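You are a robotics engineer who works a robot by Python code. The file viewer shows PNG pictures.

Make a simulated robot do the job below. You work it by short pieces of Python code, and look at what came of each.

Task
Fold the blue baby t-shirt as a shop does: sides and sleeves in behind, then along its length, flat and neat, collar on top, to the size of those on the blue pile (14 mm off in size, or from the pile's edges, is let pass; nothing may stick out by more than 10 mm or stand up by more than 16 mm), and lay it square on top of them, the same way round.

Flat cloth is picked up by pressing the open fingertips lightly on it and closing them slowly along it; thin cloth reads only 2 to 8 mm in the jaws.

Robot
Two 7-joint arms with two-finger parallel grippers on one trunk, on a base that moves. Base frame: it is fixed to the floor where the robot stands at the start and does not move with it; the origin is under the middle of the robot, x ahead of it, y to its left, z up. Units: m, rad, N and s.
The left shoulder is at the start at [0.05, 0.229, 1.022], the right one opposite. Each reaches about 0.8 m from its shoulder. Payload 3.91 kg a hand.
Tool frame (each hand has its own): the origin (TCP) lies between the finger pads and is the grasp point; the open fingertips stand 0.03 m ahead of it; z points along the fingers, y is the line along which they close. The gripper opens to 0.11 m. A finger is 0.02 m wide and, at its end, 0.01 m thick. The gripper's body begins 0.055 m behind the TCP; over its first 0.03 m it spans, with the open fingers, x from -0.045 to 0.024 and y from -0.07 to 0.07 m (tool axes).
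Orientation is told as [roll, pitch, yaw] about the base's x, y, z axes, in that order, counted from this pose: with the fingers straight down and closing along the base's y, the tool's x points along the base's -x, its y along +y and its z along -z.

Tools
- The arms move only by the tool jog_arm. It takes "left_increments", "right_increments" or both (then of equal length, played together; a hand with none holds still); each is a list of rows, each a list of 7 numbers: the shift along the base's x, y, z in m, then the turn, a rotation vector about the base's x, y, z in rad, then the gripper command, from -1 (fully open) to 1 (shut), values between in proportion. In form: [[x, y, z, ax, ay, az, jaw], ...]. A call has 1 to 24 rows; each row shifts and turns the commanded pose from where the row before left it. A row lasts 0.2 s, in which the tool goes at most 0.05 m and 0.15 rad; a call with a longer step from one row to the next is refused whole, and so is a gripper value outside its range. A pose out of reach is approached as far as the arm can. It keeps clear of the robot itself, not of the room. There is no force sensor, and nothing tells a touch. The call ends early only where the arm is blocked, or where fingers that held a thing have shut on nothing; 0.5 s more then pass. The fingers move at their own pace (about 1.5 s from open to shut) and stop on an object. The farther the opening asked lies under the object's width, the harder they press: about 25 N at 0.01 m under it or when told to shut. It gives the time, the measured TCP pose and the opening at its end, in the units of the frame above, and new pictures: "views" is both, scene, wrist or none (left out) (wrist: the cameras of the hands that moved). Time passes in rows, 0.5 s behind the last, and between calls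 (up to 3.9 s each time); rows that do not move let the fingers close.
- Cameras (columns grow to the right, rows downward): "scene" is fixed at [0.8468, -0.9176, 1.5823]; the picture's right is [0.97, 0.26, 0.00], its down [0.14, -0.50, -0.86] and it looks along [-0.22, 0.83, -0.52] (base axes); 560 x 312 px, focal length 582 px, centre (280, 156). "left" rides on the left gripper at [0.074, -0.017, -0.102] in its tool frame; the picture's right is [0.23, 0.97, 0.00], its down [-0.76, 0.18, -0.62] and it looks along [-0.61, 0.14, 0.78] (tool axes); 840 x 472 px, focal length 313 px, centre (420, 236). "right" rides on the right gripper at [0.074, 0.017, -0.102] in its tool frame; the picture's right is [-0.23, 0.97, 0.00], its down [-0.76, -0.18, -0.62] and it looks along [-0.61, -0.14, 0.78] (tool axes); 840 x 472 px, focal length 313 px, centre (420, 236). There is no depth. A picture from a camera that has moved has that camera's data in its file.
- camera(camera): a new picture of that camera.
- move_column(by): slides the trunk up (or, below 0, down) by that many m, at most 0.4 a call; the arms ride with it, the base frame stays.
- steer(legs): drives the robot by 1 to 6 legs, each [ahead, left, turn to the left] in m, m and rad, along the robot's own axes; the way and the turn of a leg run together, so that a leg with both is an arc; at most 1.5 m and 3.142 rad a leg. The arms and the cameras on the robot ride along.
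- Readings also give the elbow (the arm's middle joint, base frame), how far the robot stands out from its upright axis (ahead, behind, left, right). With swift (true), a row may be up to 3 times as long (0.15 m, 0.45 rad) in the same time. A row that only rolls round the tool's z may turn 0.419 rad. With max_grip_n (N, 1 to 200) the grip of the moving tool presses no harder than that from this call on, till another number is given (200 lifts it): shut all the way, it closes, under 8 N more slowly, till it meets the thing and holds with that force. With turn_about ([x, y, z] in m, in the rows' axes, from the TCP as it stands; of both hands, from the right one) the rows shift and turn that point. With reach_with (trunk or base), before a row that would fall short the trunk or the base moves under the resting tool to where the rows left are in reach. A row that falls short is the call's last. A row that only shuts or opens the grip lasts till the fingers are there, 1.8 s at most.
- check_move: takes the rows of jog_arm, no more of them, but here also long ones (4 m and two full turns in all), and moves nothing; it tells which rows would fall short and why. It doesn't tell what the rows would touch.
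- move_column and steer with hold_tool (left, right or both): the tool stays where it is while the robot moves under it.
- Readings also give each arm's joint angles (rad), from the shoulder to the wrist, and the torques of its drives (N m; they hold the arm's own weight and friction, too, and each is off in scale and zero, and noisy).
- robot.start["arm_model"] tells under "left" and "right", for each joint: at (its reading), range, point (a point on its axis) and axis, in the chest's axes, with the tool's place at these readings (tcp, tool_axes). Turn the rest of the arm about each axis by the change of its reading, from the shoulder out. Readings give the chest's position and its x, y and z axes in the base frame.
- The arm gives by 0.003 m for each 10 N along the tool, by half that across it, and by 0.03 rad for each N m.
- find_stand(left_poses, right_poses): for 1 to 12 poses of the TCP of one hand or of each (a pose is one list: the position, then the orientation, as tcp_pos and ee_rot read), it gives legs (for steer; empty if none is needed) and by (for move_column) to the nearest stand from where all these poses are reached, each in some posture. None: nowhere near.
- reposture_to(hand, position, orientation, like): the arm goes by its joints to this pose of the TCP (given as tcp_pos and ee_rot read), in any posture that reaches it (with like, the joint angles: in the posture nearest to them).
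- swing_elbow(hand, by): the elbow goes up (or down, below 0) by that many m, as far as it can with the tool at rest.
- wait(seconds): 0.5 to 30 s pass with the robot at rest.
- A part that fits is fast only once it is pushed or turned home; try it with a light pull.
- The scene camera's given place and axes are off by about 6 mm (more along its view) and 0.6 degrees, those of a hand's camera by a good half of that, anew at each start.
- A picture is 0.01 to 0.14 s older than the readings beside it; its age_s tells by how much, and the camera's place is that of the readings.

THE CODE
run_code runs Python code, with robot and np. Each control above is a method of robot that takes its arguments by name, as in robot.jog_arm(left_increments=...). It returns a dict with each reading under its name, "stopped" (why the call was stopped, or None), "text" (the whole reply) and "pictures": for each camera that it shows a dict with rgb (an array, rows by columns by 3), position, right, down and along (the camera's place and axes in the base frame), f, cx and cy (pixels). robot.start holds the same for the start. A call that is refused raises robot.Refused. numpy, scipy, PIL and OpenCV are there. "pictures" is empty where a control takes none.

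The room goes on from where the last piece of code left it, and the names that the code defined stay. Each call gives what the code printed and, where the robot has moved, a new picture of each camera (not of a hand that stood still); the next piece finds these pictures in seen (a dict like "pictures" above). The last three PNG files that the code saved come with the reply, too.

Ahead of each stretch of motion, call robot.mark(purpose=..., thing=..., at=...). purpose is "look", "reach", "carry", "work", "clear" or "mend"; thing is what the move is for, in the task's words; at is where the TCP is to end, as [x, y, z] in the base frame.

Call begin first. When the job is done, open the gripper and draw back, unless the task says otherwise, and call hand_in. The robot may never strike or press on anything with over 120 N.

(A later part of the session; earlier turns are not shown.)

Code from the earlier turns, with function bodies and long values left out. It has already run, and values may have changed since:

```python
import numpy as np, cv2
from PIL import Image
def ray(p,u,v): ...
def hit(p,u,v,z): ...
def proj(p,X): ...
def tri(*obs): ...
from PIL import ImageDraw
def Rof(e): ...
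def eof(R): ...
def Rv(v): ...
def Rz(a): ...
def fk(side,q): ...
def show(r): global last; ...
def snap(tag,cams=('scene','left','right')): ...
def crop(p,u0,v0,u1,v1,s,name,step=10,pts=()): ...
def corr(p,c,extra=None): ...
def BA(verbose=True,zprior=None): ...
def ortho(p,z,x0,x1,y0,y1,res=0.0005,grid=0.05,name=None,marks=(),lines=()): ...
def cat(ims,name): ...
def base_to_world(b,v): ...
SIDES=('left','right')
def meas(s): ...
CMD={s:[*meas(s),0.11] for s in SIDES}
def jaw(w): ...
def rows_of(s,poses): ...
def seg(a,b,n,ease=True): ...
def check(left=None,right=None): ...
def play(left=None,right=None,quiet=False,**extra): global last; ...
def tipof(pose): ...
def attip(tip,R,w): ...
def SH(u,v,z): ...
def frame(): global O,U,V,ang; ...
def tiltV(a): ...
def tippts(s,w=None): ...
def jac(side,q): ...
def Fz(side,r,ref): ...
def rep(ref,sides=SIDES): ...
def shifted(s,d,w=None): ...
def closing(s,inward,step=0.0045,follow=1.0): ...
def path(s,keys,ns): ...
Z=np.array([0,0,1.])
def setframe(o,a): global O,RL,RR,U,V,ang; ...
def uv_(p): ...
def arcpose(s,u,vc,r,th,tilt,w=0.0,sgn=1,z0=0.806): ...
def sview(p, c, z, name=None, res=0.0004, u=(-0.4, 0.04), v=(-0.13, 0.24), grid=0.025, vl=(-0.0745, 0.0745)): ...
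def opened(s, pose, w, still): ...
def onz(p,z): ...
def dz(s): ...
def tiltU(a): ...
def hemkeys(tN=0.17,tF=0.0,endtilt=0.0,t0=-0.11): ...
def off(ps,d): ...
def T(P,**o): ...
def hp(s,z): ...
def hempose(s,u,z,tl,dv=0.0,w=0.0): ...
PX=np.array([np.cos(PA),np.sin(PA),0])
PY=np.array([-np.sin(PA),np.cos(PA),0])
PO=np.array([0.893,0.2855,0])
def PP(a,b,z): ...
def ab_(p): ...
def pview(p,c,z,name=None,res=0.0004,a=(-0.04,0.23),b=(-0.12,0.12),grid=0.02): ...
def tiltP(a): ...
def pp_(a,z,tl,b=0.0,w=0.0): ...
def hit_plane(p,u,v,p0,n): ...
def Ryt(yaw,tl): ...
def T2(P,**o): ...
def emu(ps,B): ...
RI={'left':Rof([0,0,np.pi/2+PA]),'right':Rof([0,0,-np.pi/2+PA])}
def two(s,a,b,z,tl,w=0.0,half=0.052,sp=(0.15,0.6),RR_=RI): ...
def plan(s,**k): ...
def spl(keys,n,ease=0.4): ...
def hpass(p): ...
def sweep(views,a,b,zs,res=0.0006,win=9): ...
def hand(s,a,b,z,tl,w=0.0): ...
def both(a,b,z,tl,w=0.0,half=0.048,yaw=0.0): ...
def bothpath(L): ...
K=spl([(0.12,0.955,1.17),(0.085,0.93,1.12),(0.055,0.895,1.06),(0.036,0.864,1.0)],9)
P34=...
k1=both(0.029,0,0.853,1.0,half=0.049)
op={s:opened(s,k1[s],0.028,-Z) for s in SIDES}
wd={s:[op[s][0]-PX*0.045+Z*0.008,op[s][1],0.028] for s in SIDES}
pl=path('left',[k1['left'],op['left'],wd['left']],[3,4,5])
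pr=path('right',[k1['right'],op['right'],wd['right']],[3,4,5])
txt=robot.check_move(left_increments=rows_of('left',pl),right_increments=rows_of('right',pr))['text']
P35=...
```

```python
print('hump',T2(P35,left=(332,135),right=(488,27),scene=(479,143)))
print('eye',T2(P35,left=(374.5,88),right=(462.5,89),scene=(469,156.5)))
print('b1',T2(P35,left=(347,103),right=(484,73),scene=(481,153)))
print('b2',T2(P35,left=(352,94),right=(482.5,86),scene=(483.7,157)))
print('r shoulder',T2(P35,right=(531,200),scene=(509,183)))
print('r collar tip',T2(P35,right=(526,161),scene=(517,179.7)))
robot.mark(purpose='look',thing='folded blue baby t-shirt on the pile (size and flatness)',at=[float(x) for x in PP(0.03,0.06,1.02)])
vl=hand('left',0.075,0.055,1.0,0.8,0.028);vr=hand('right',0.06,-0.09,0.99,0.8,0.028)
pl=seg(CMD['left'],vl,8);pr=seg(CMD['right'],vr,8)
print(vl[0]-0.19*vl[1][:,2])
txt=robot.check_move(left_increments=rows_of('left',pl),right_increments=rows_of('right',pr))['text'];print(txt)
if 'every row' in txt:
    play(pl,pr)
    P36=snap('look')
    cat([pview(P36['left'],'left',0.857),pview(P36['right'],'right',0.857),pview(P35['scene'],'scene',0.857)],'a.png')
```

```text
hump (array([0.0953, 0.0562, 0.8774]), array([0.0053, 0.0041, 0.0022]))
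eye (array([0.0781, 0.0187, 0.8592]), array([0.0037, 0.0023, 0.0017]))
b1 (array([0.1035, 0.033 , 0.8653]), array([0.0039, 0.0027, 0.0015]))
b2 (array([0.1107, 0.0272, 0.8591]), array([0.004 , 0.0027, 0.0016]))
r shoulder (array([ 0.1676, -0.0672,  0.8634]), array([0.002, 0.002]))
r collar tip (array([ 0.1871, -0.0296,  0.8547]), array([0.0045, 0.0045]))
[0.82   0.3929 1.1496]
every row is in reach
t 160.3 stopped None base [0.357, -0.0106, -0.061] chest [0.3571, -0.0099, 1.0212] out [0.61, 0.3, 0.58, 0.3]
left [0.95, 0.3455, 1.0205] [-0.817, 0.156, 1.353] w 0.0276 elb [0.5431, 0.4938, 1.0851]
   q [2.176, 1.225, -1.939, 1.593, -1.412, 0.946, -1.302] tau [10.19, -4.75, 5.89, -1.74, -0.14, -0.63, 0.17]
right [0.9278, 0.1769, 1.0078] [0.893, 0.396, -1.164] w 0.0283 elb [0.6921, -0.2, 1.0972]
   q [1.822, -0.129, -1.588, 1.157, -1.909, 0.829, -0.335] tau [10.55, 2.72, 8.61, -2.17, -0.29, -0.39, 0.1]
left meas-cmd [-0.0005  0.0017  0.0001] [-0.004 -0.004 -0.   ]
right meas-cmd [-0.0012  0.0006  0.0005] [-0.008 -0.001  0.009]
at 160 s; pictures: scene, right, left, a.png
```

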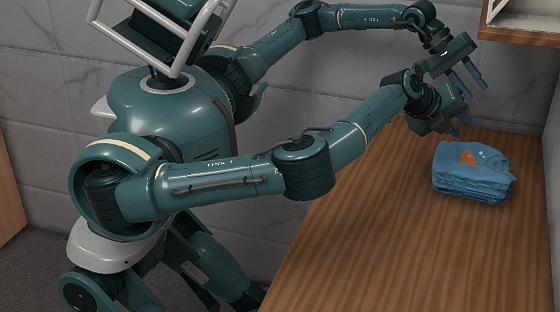

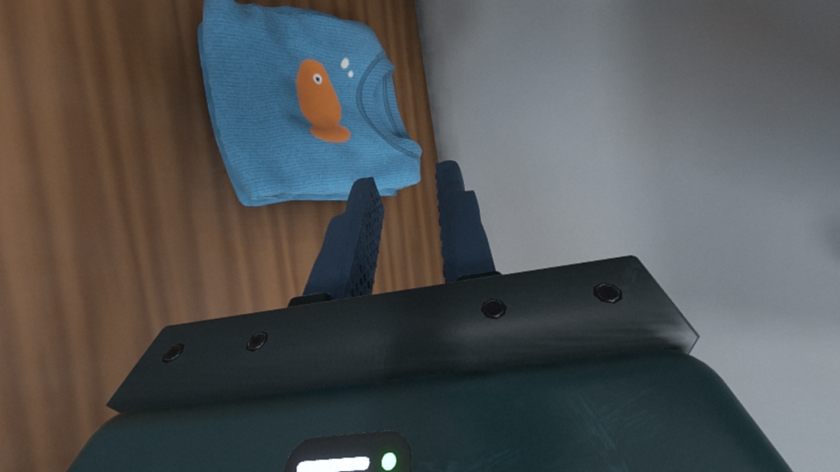

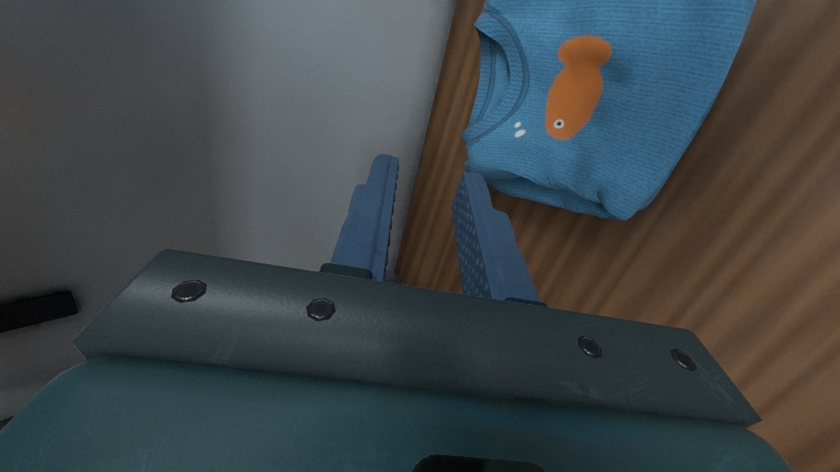

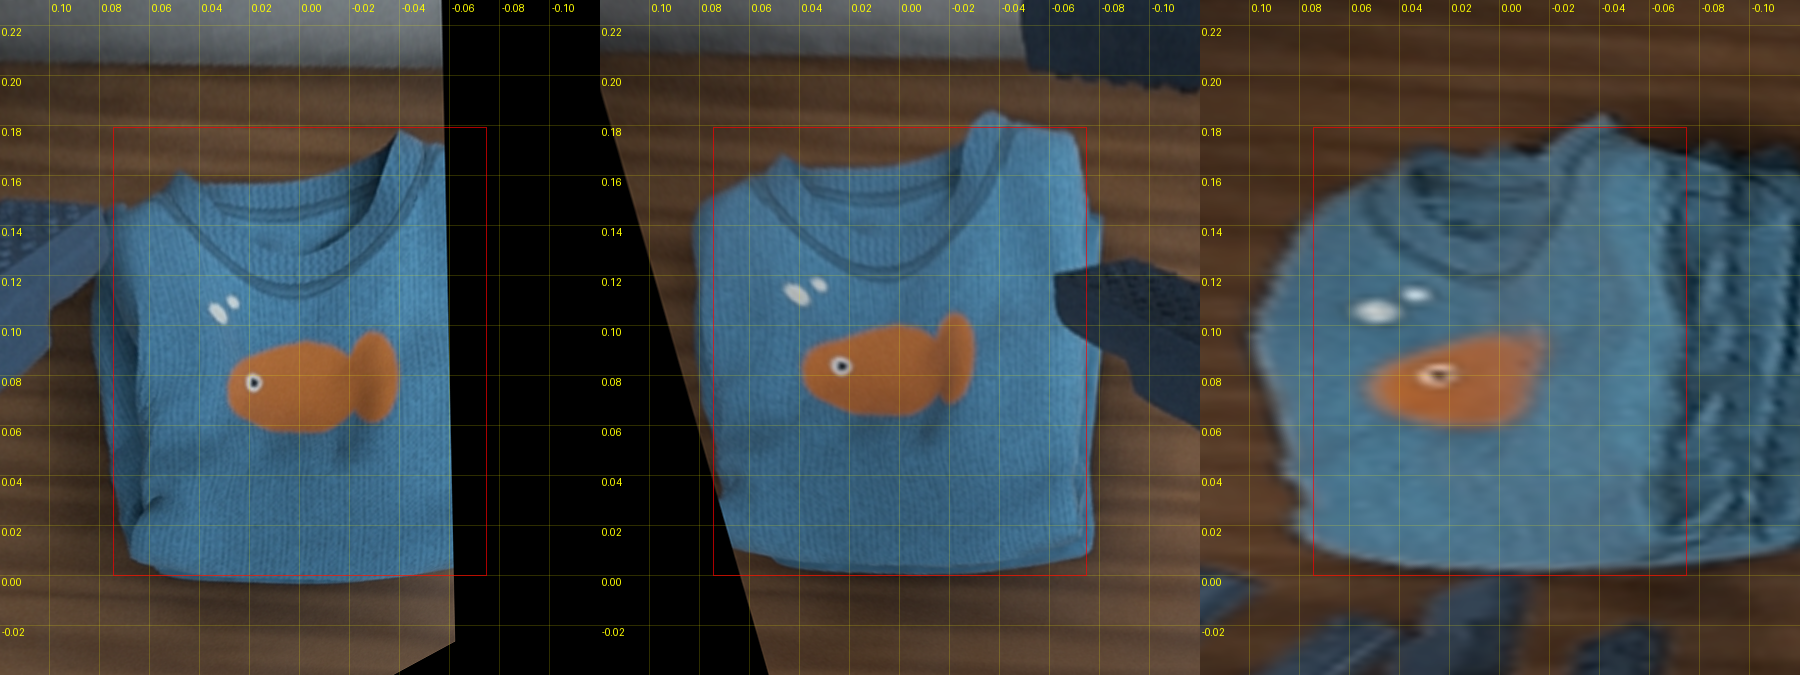

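```python
def boost(im,g=1.5): return Image.fromarray(np.clip(np.array(im)*g,0,255).astype('uint8'))
boost(crop(P36['left'],440,0,770,240,5,None,20)).save('a.png')
boost(crop(P36['right'],180,0,440,220,5,None,20)).save('b.png')
print('eye',T2(P36,left=(559,123.5),right=(317.7,78.5),scene=(469,156.5)))
print('eye L-R',T2(P36,left=(559,123.5),right=(317.7,78.5)))
print('eye L-L',ab_(tri((corr(P36['left'],'left'),559,123.5),(corr(P35['left'],'left'),374.5,88))[0]),'R-R',ab_(tri((corr(P36['right'],'right'),317.7,78.5),(corr(P35['right'],'right'),462.5,89))[0]))
print('b1 L-L',ab_(tri((corr(P36['left'],'left'),520,133),(corr(P35['left'],'left'),347,103))[0]),'R-R',ab_(tri((corr(P36['right'],'right'),344.5,63.5),(corr(P35['right'],'right'),484,73))[0]))
```

```text
eye (array([0.0786, 0.0192, 0.8613]), array([0.0031, 0.0032, 0.0011]))
eye L-R (array([0.075 , 0.0175, 0.8696]), array([0.0024, 0.0024]))
eye L-L [0.0773 0.0173 0.8563] R-R [0.083  0.0227 0.8583]
b1 L-L [0.1022 0.0312 0.8625] R-R [0.1066 0.0362 0.8657]
at 160 s; pictures: a.png, b.png
```

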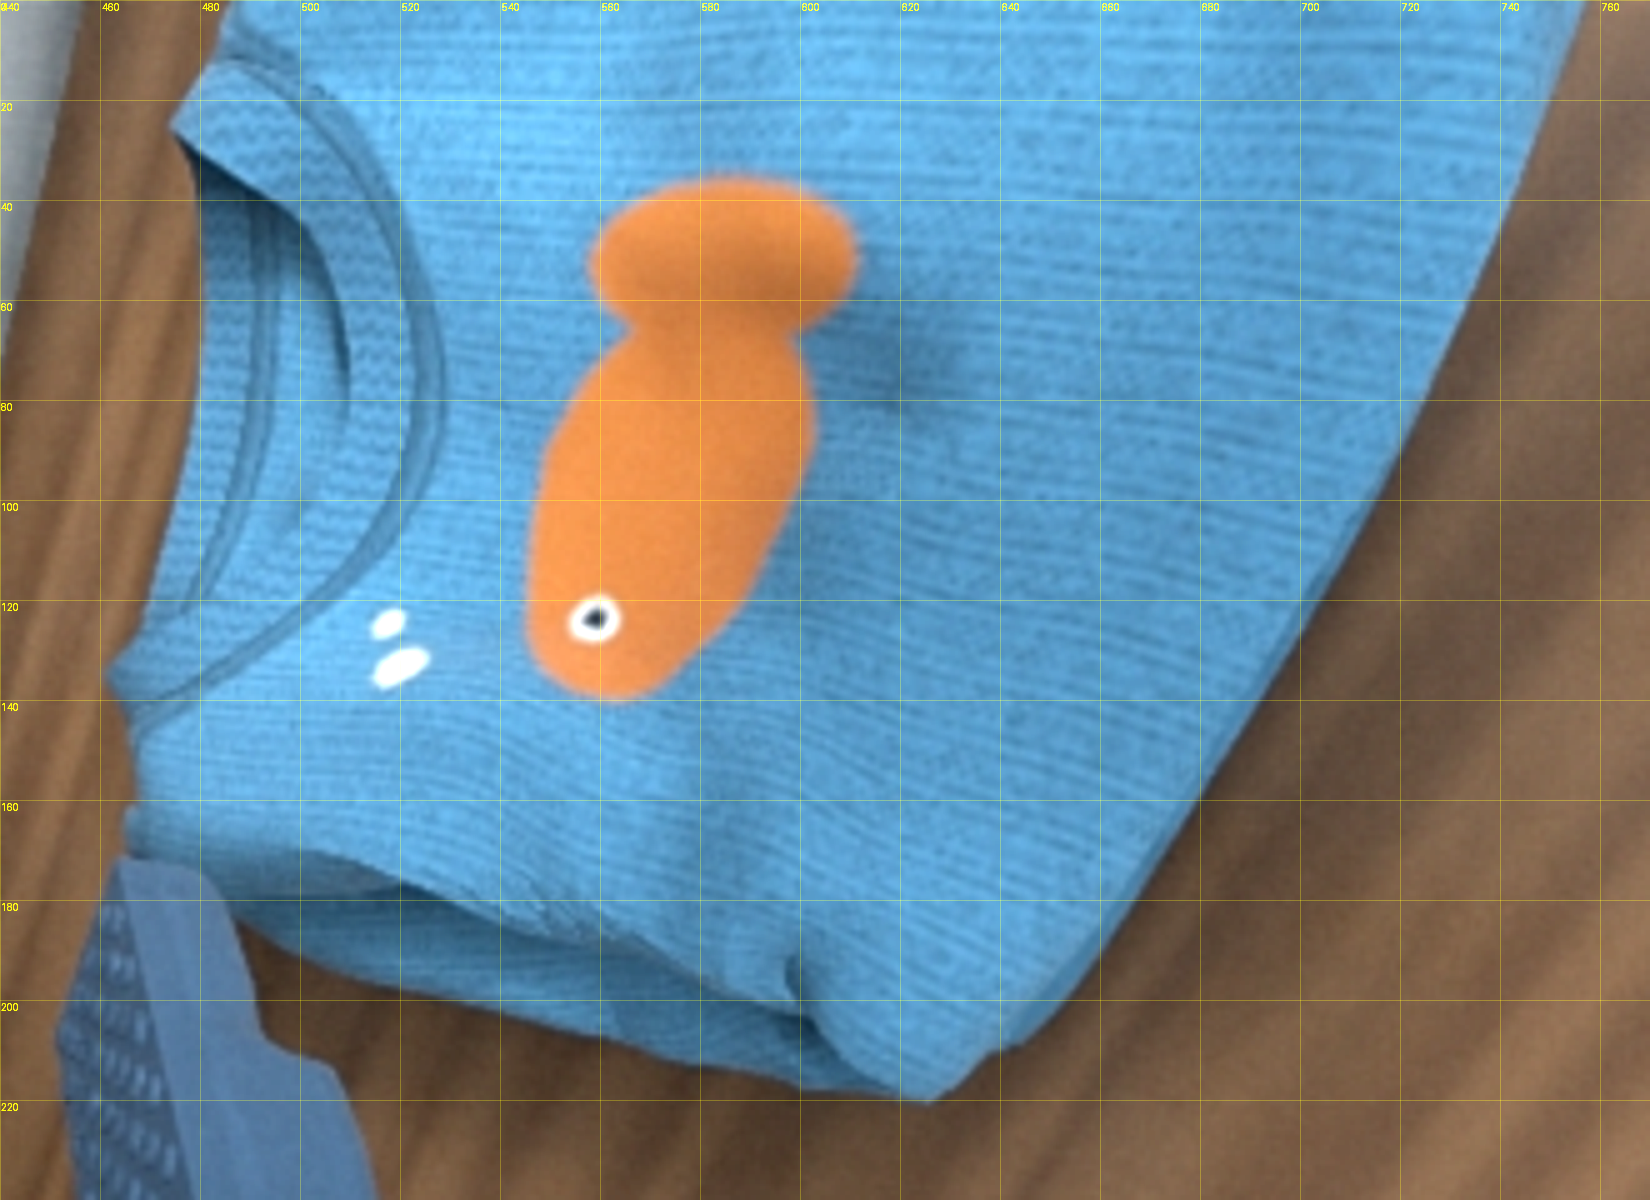

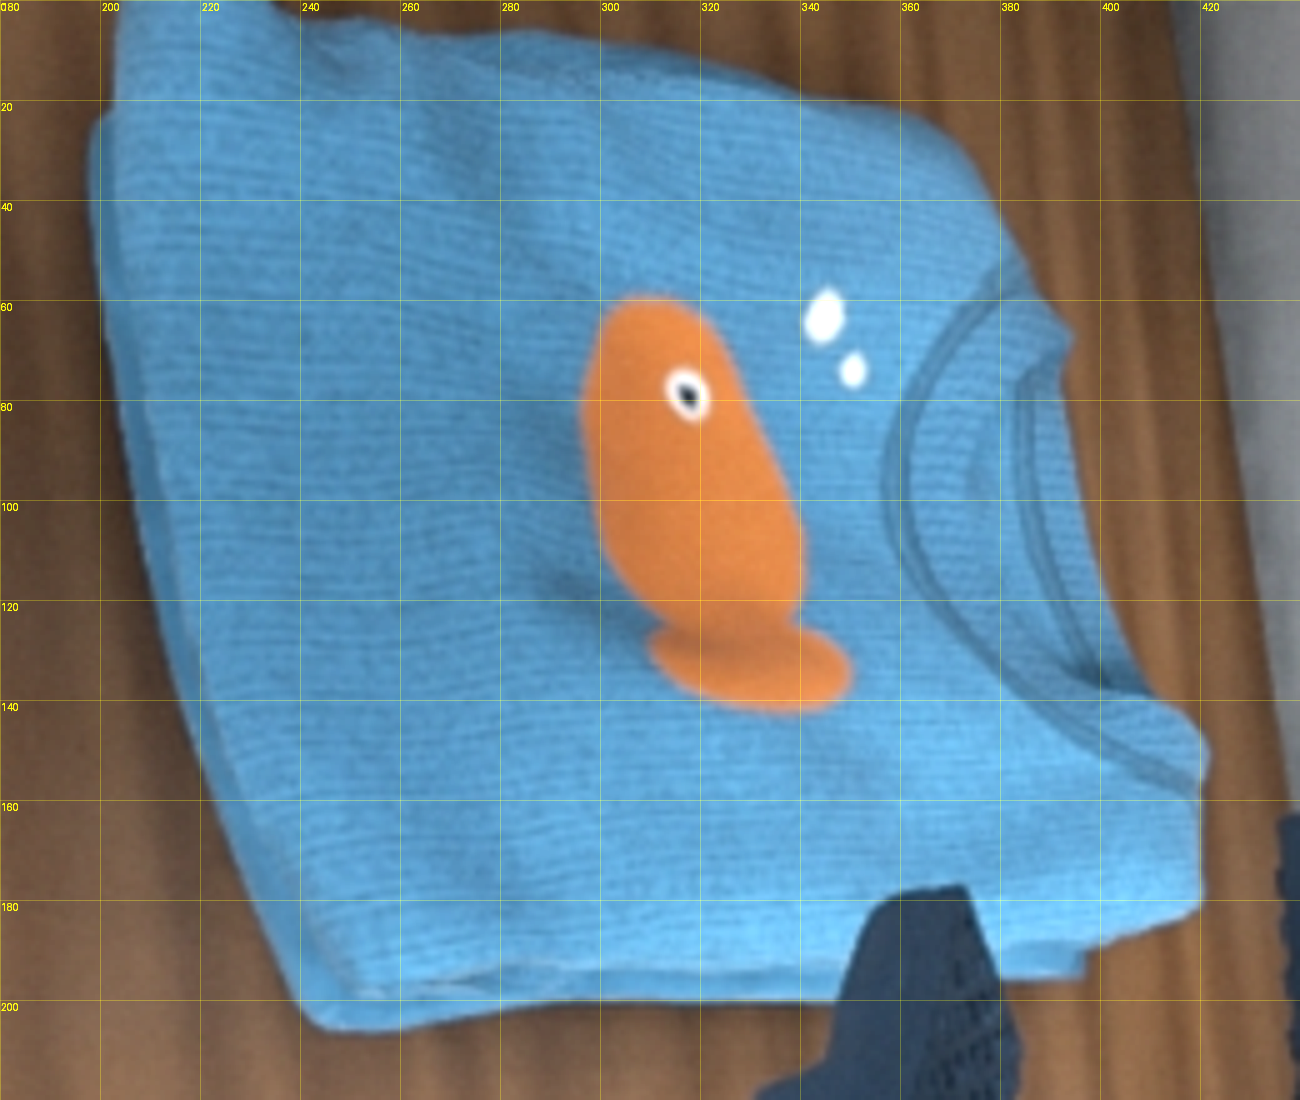

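```python
def lhand(a,b,z,tl,sp,roll,w): return attip(PP(a,b,z),tiltP(tl)@Rv(-PX*sp)@Rz(roll)@RI['left'],w)
n=26;pl=[]
for i in range(1,n+1):
    t=i/n;t=0.85*t+0.15*(3*t*t-2*t**3)
    pl.append(lhand(0.075,0.055-0.005*t,1.0-0.095*t,0.8-0.65*t,0.22+0.03*t,np.pi*t,0.028+0.012*(t>0.3)))
print(np.linalg.norm(np.array(rows_of('left',pl))[:,3:6],axis=1).max(),max((p[0]-0.19*p[1][:,2])[2] for p in pl))
txt=robot.check_move(left_increments=rows_of('left',pl[1::2]+[lhand(0.085,0.05,0.845,0.1,0.25,np.pi,0.05)]))['text'];print(txt)
if 'every row' in txt:
    robot.mark(purpose='work',thing='folded blue baby t-shirt (smooth it flat)',at=[float(x) for x in PP(0.075,0.05,0.88)])
    play(pl)
    P37=snap('over hump')
    boost(crop(P37['left'],200,0,680,300,3,None,20),1.3).save('a.png')
    pview(P37['left'],'left',0.85,'b.png',res=0.0003)
```

```text
0.1385964013590022 1.1497087161645452
every row is in reach
t 166.2 stopped None base [0.3571, -0.0106, -0.061] chest [0.3572, -0.0099, 1.0212] out [0.64, 0.3, 0.51, 0.3]
left [0.9662, 0.3402, 0.9333] [0.15, -0.241, -1.665] w 0.0395 elb [0.6421, 0.4121, 1.1151]
   q [2.04, 0.796, -2.175, 0.983, -0.929, 1.386, 1.613] tau [13.67, -3.95, 4.26, -3.41, 0.24, 0.14, 0.06]
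right [0.9279, 0.177, 1.0073] [0.895, 0.396, -1.164] w 0.0283 elb [0.692, -0.2, 1.0961]
   q [1.82, -0.129, -1.59, 1.159, -1.911, 0.829, -0.332] tau [10.8, 2.63, 8.73, -2.31, -0.27, -0.46, 0.03]
left meas-cmd [-0.0006  0.0014 -0.0004] [0.007 0.004 0.   ]
at 166 s; pictures: scene, left, a.png, b.png
```

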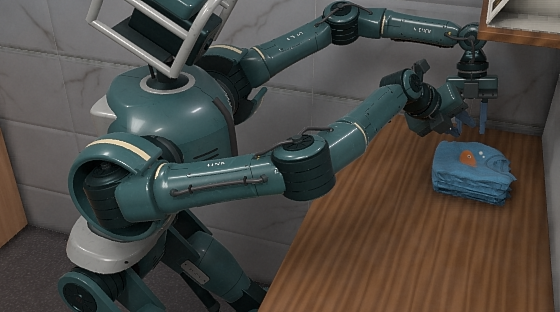

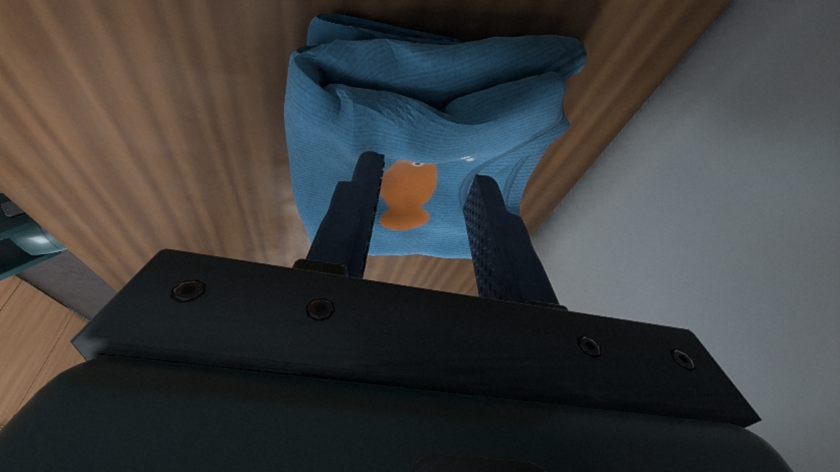

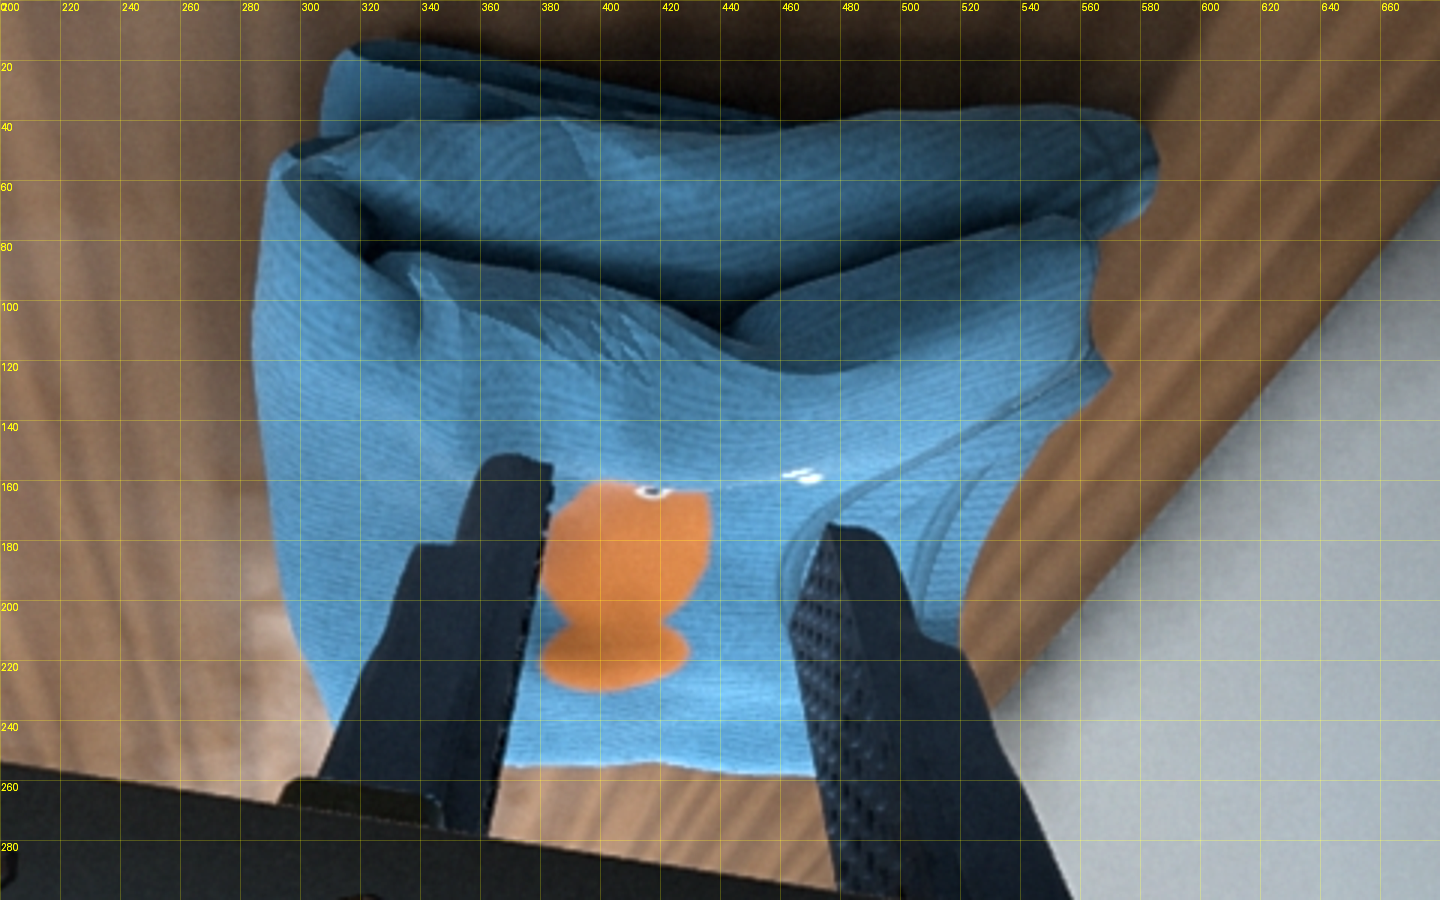

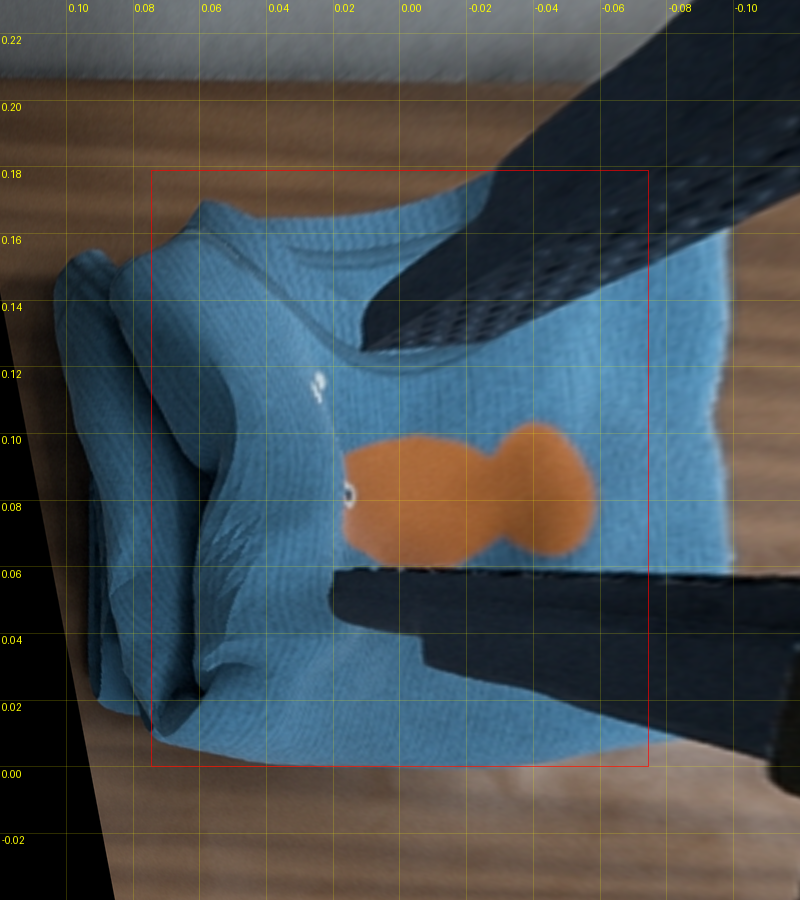

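```python
import matplotlib
matplotlib.use('Agg')
import matplotlib.pyplot as plt
def bluemask(p):
    im=p['rgb'].astype(float);r,g,b=im[...,0],im[...,1],im[...,2]
    return (b>r*1.25)&(g>r*1.1)
def occl(p,c):
    # region hidden by the gripper: treat as unknown
    m=np.zeros(p['rgb'].shape[:2],bool)
    if c=='left': m[245:]=True
    if c=='right': m[250:]=True
    return m
def hull(views,a_s,bs,zs,offs=None):
    out=[]
    for a in a_s:
        XX=PO[None,None]+a*PX+bs[None,:,None]*PY+np.zeros((len(zs),1,1));XX[...,2]=zs[:,None]
        cnt=np.zeros(XX.shape[:2])
        for k,(p,c) in enumerate(views):
            q=corr(p,c);d=np.zeros(3) if offs is None else offs[k]
            uv=proj(q,XX-d);m=bluemask(p)|occl(p,c);H,W=m.shape
            ui=uv[...,0].astype(int);vi=uv[...,1].astype(int);ins=(uv[...,0]>=0)&(ui<W)&(uv[...,1]>=0)&(vi<H)
            cnt+=ins&~m[np.clip(vi,0,H-1),np.clip(ui,0,W-1)]
        out.append(cnt)
    return out
EYE=PP(0.079,0.021,0.858)
views=[(P35['left'],'left'),(P35['right'],'right'),(P36['left'],'left'),(P36['right'],'right'),(P37['left'],'left'),(P35['scene'],'scene')]
eyes=[(374.5,88),(462.5,89),(559,123.5),(317.7,78.5),(417.5,163.5),(469,156.5)]
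EYE=tri(*[(corr(p,c),*e) for (p,c),e in zip(views,eyes)])[0];print(ab_(EYE))
offs=[]
for (p,c),e in zip(views,eyes):
    o,d=ray(corr(p,c),*e);offs.append(EYE-(o+d*((EYE-o)@d)))
print(np.array(offs).round(4))
def plot_hull(views,offs,name,a_s=(0.02,0.05,0.08,0.10,0.125,0.145)):
    bs=np.arange(-0.11,0.13,0.001);zs=np.arange(0.80,0.90,0.001)
    fig,ax=plt.subplots(3,2,figsize=(16,10))
    for A,a,h in zip(ax.ravel(),a_s,hull(views,a_s,bs,zs,offs)):
        A.imshow(np.minimum(h,3),origin='lower',extent=[bs[0],bs[-1],zs[0],zs[-1]],cmap='Blues_r');A.invert_xaxis();A.set_title('a=%.3f'%a)
        A.plot([0.077,0.077,-0.076,-0.076],[0.8,0.834,0.834,0.8],'r');A.set_xticks(np.arange(-0.1,0.13,0.02));A.set_yticks(np.arange(0.8,0.9,0.01));A.grid(alpha=.3)
    plt.tight_layout();plt.savefig(name);plt.close()
plot_hull(views,offs,'a.png')
```

```text
Traceback (most recent call last):
  File "code73", line 2, in <module>
    import matplotlib
ModuleNotFoundError: No module named 'matplotlib'
at 166 s; pictures: none, as the robot has not moved
```

```python
def bluemask(p):
    im=p['rgb'].astype(float);r,g,b=im[...,0],im[...,1],im[...,2]
    return (b>r*1.25)&(g>r*1.1)
def occl(p,c):
    m=np.zeros(p['rgb'].shape[:2],bool)
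    if c!='scene':
        H,W=m.shape;uu,vv=np.meshgrid(np.arange(W),np.arange(H))
        m=vv>((245+(uu-165)*0.15) if c=='left' else (252+(635-uu)*0.147))
    return m
def hull(views,a_s,bs,zs,offs=None):
    out=[];ms=[bluemask(p)|occl(p,c) for p,c in views]
    for a in a_s:
        XX=PO[None,None]+a*PX+bs[None,:,None]*PY+np.zeros((len(zs),1,1));XX[...,2]=zs[:,None]
        cnt=np.zeros(XX.shape[:2])
        for k,(p,c) in enumerate(views):
            q=corr(p,c);d=np.zeros(3) if offs is None else offs[k]
            uv=proj(q,XX-d);m=ms[k];H,W=m.shape
            ui=uv[...,0].astype(int);vi=uv[...,1].astype(int);ins=(uv[...,0]>=0)&(ui<W)&(uv[...,1]>=0)&(vi<H)
            cnt+=ins&~m[np.clip(vi,0,H-1),np.clip(ui,0,W-1)]
        out.append(cnt)
    return out
views=[(P35['left'],'left'),(P35['right'],'right'),(P36['left'],'left'),(P36['right'],'right'),(P37['left'],'left'),(P35['scene'],'scene')]
eyes=[(374.5,88),(462.5,89),(559,123.5),(317.7,78.5),(417.5,163.5),(469,156.5)]
EYE=tri(*[(corr(p,c),*e) for (p,c),e in zip(views,eyes)])[0];print(ab_(EYE))
def offsets(views,eyes,EYE):
    offs=[]
    for (p,c),e in zip(views,eyes):
        o,d=ray(corr(p,c),*e);offs.append(EYE-(o+d*((EYE-o)@d)))
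    return offs
offs=offsets(views,eyes,EYE);print(np.array(offs).round(4))
def plot_hull(views,offs,name,a_s=(0.02,0.05,0.08,0.10,0.125,0.145)):
    r=0.00033;bs=np.arange(0.13,-0.11,-r);zs=np.arange(0.90,0.80,-r);ims=[]
    for a,h in zip(a_s,hull(views,a_s,bs,zs,offs)):
        g=np.array([[40,90,160],[150,180,210],[210,220,230],[245,245,245]],'uint8')[np.minimum(h,3).astype(int)]
        im=Image.fromarray(g);d=ImageDraw.Draw(im,'RGBA');f=lambda b,z:((0.13-b)/r,(0.90-z)/r)
        for b in np.arange(-0.1,0.13,0.02): d.line([f(b,.8),f(b,.9)],fill=(0,0,0,50));d.text(f(b,.806),'%.2f'%b,fill=(200,0,0,255))
        for z in np.arange(0.81,0.9,0.01): d.line([f(.13,z),f(-.11,z)],fill=(0,0,0,50));d.text(f(.13,z),'%.2f'%z,fill=(200,0,0,255))
        d.line([f(.077,.8),f(.077,.834),f(-.076,.834),f(-.076,.8)],fill=(255,0,0,255));d.text((300,3),'a=%.3f'%a,fill=(200,0,0,255));ims.append(im)
    W,H=ims[0].size;o=Image.new('RGB',(2*W+6,(H+6)*((len(ims)+1)//2)))
    for i,im in enumerate(ims): o.paste(im,((i%2)*(W+6),(i//2)*(H+6)))
    o.save(name)
plot_hull(views,offs,'a.png')
```

```text
[0.0791 0.0199 0.8585]
[[ 0.0014  0.0034  0.0025]
 [-0.0005 -0.001  -0.0015]
 [ 0.0024  0.0017  0.0009]
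 [-0.0028 -0.0018 -0.0023]
 [-0.0004 -0.0017  0.0014]
 [-0.0002 -0.0005 -0.001 ]]
at 166 s; pictures: a.png
```

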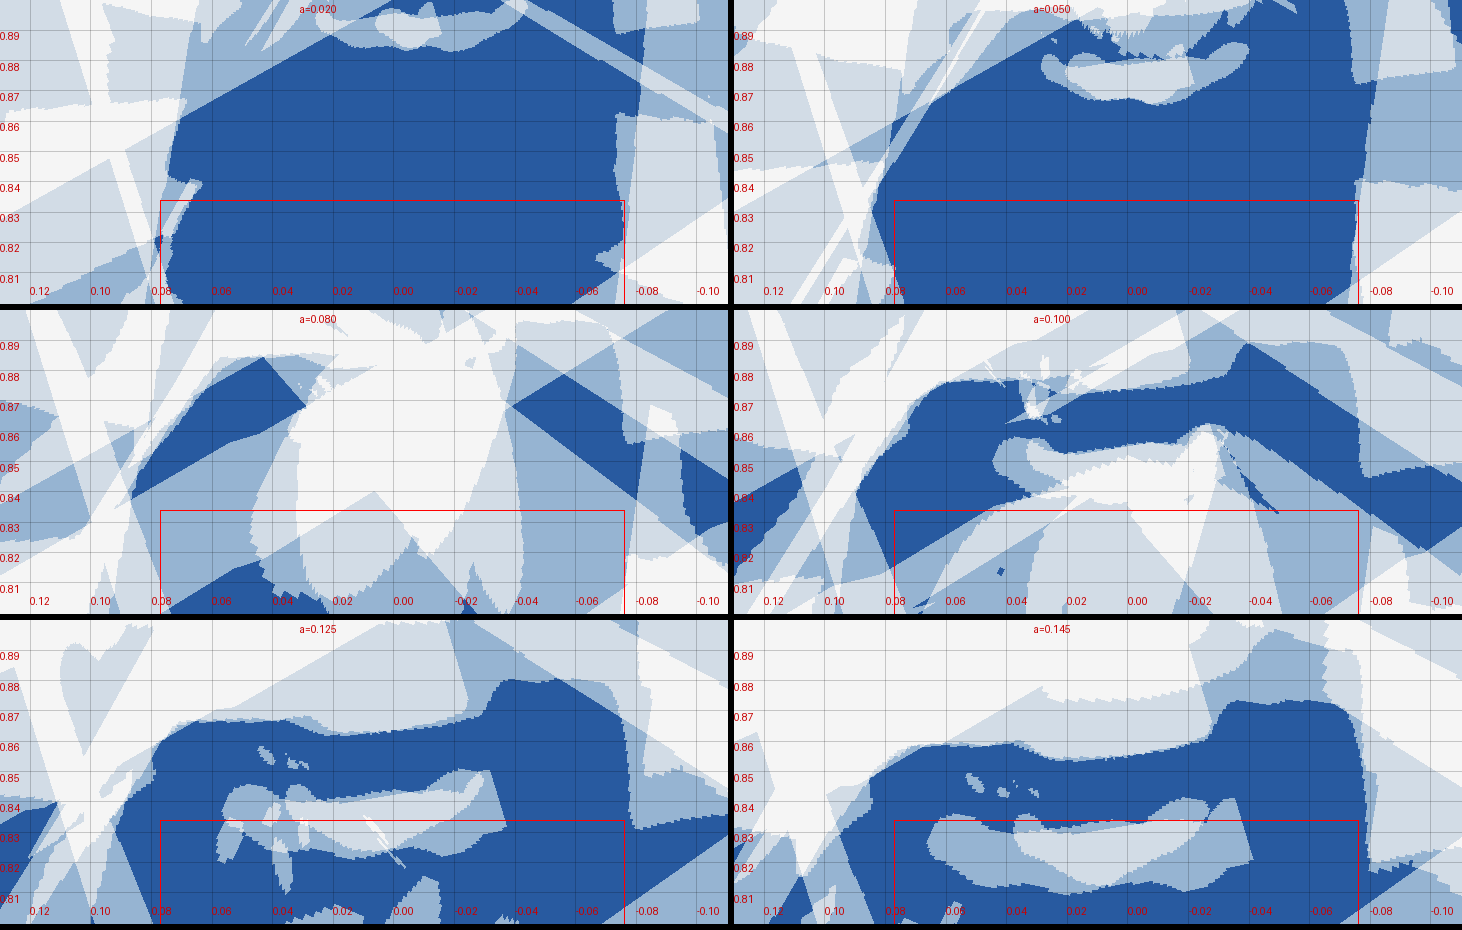

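```python
P38=snap('p38',['scene','left','right'])
for s in ('left','right'):
    print(s, CMD[s][0], ab_(tipof(CMD[s])), CMD[s][2])
```

```text
left [0.9668 0.3388 0.9337] [0.075 0.05  0.905] 0.04
right [0.929  0.1763 1.0073] [ 0.06 -0.09  0.99] 0.028
at 166 s; pictures: none, as the robot has not moved
```

```python
Image.fromarray(P38['left']['rgb']).resize((1260,708),Image.BICUBIC).save('a.png')
Image.fromarray(P38['right']['rgb']).resize((1260,708),Image.BICUBIC).save('b.png')
Image.fromarray(P38['scene']['rgb']).resize((1400,780),Image.BICUBIC).save('c.png')
```

```text
at 166 s; pictures: a.png, b.png, c.png
```

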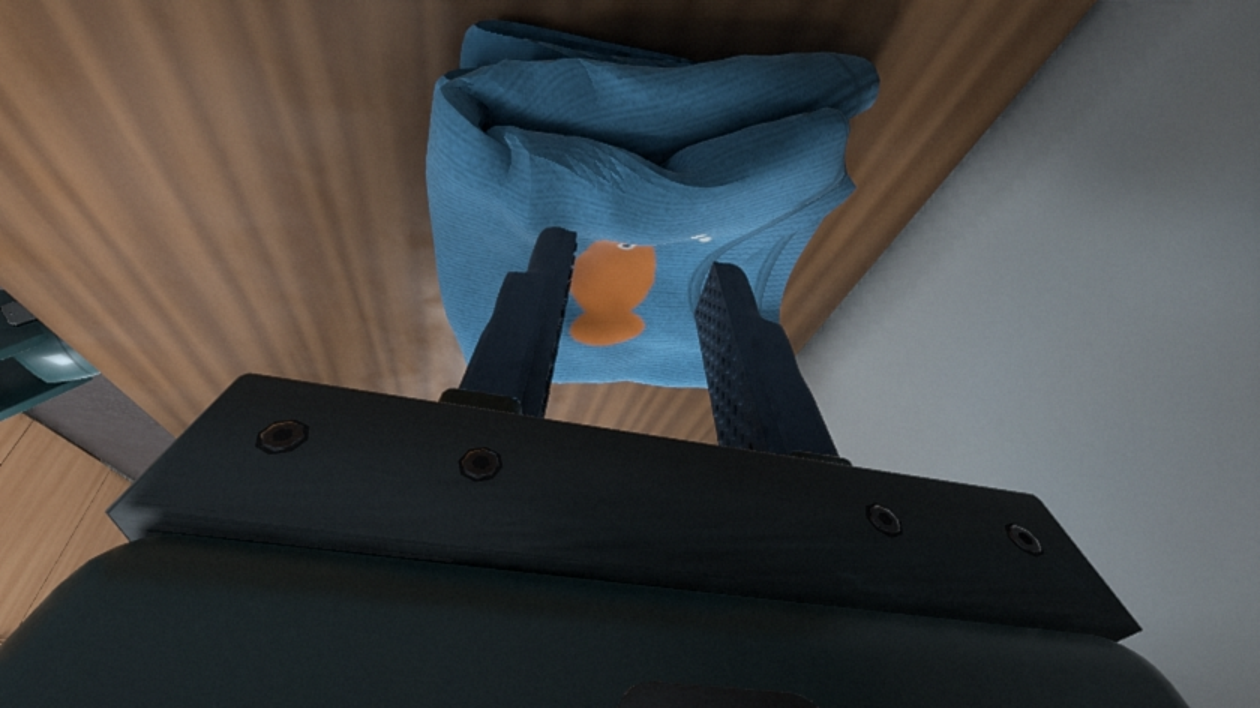

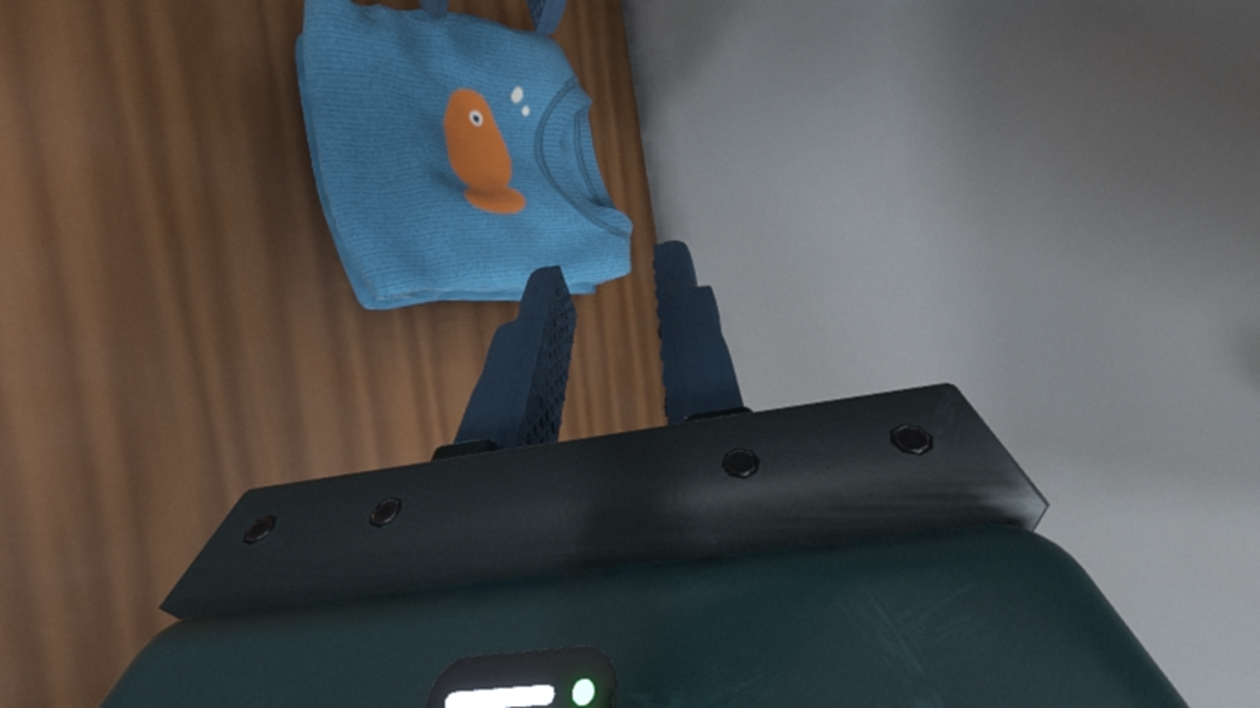

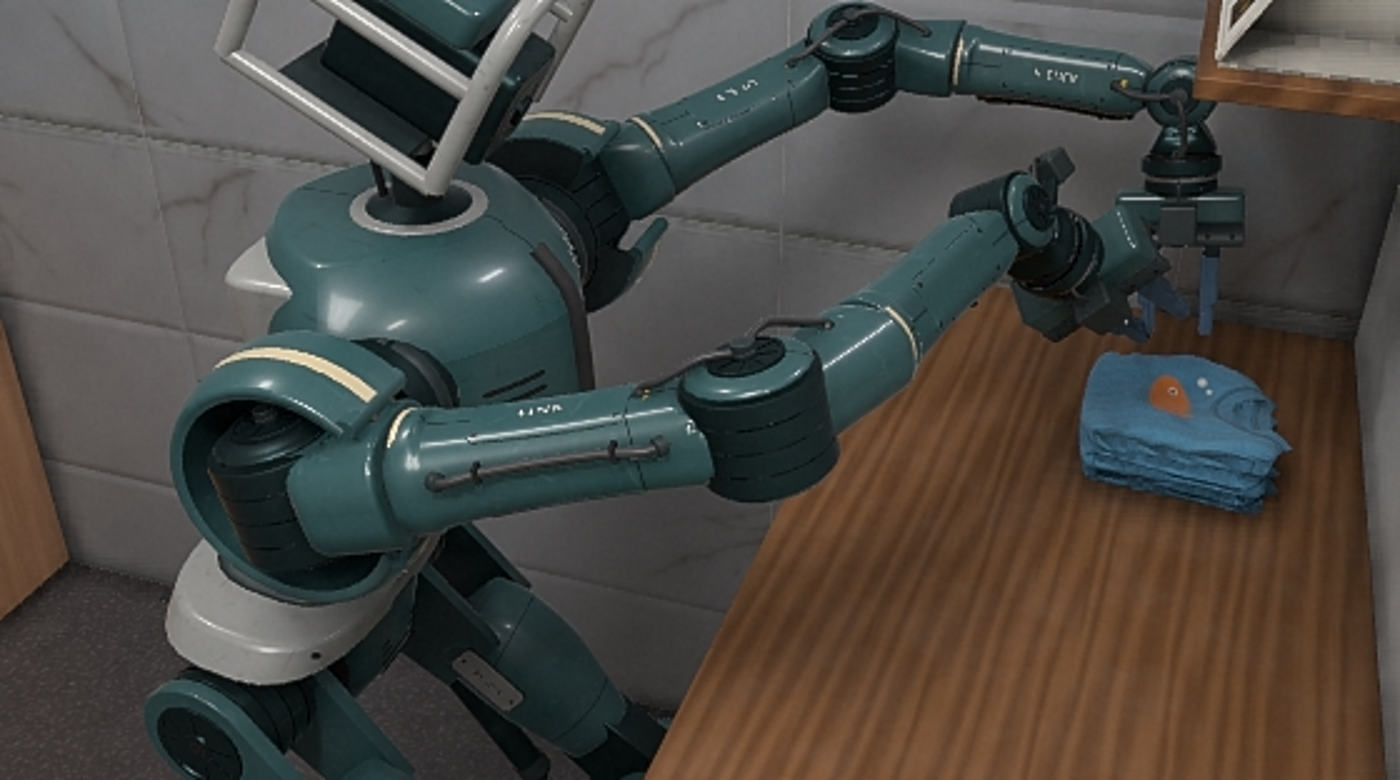

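```python
im=crop(P38['left'],270,0,610,280,4,None,20)
boost(im,1.0) if False else None
a=np.asarray(im).astype(float); a=255*(a/255)**0.6; Image.fromarray(a.astype(np.uint8)).save('a.png')
im=crop(P38['right'],180,0,440,220,5,'b.png',20)
im=crop(P38['scene'],420,125,530,215,10,'c.png',10)
for c in ('left','right'): print(c, ab_(corr(P38[c],c)['position']))
```

```text
left [0.039  0.1509 1.0111]
right [-0.0364 -0.1048  1.1094]
at 166 s; pictures: a.png, b.png, c.png
```

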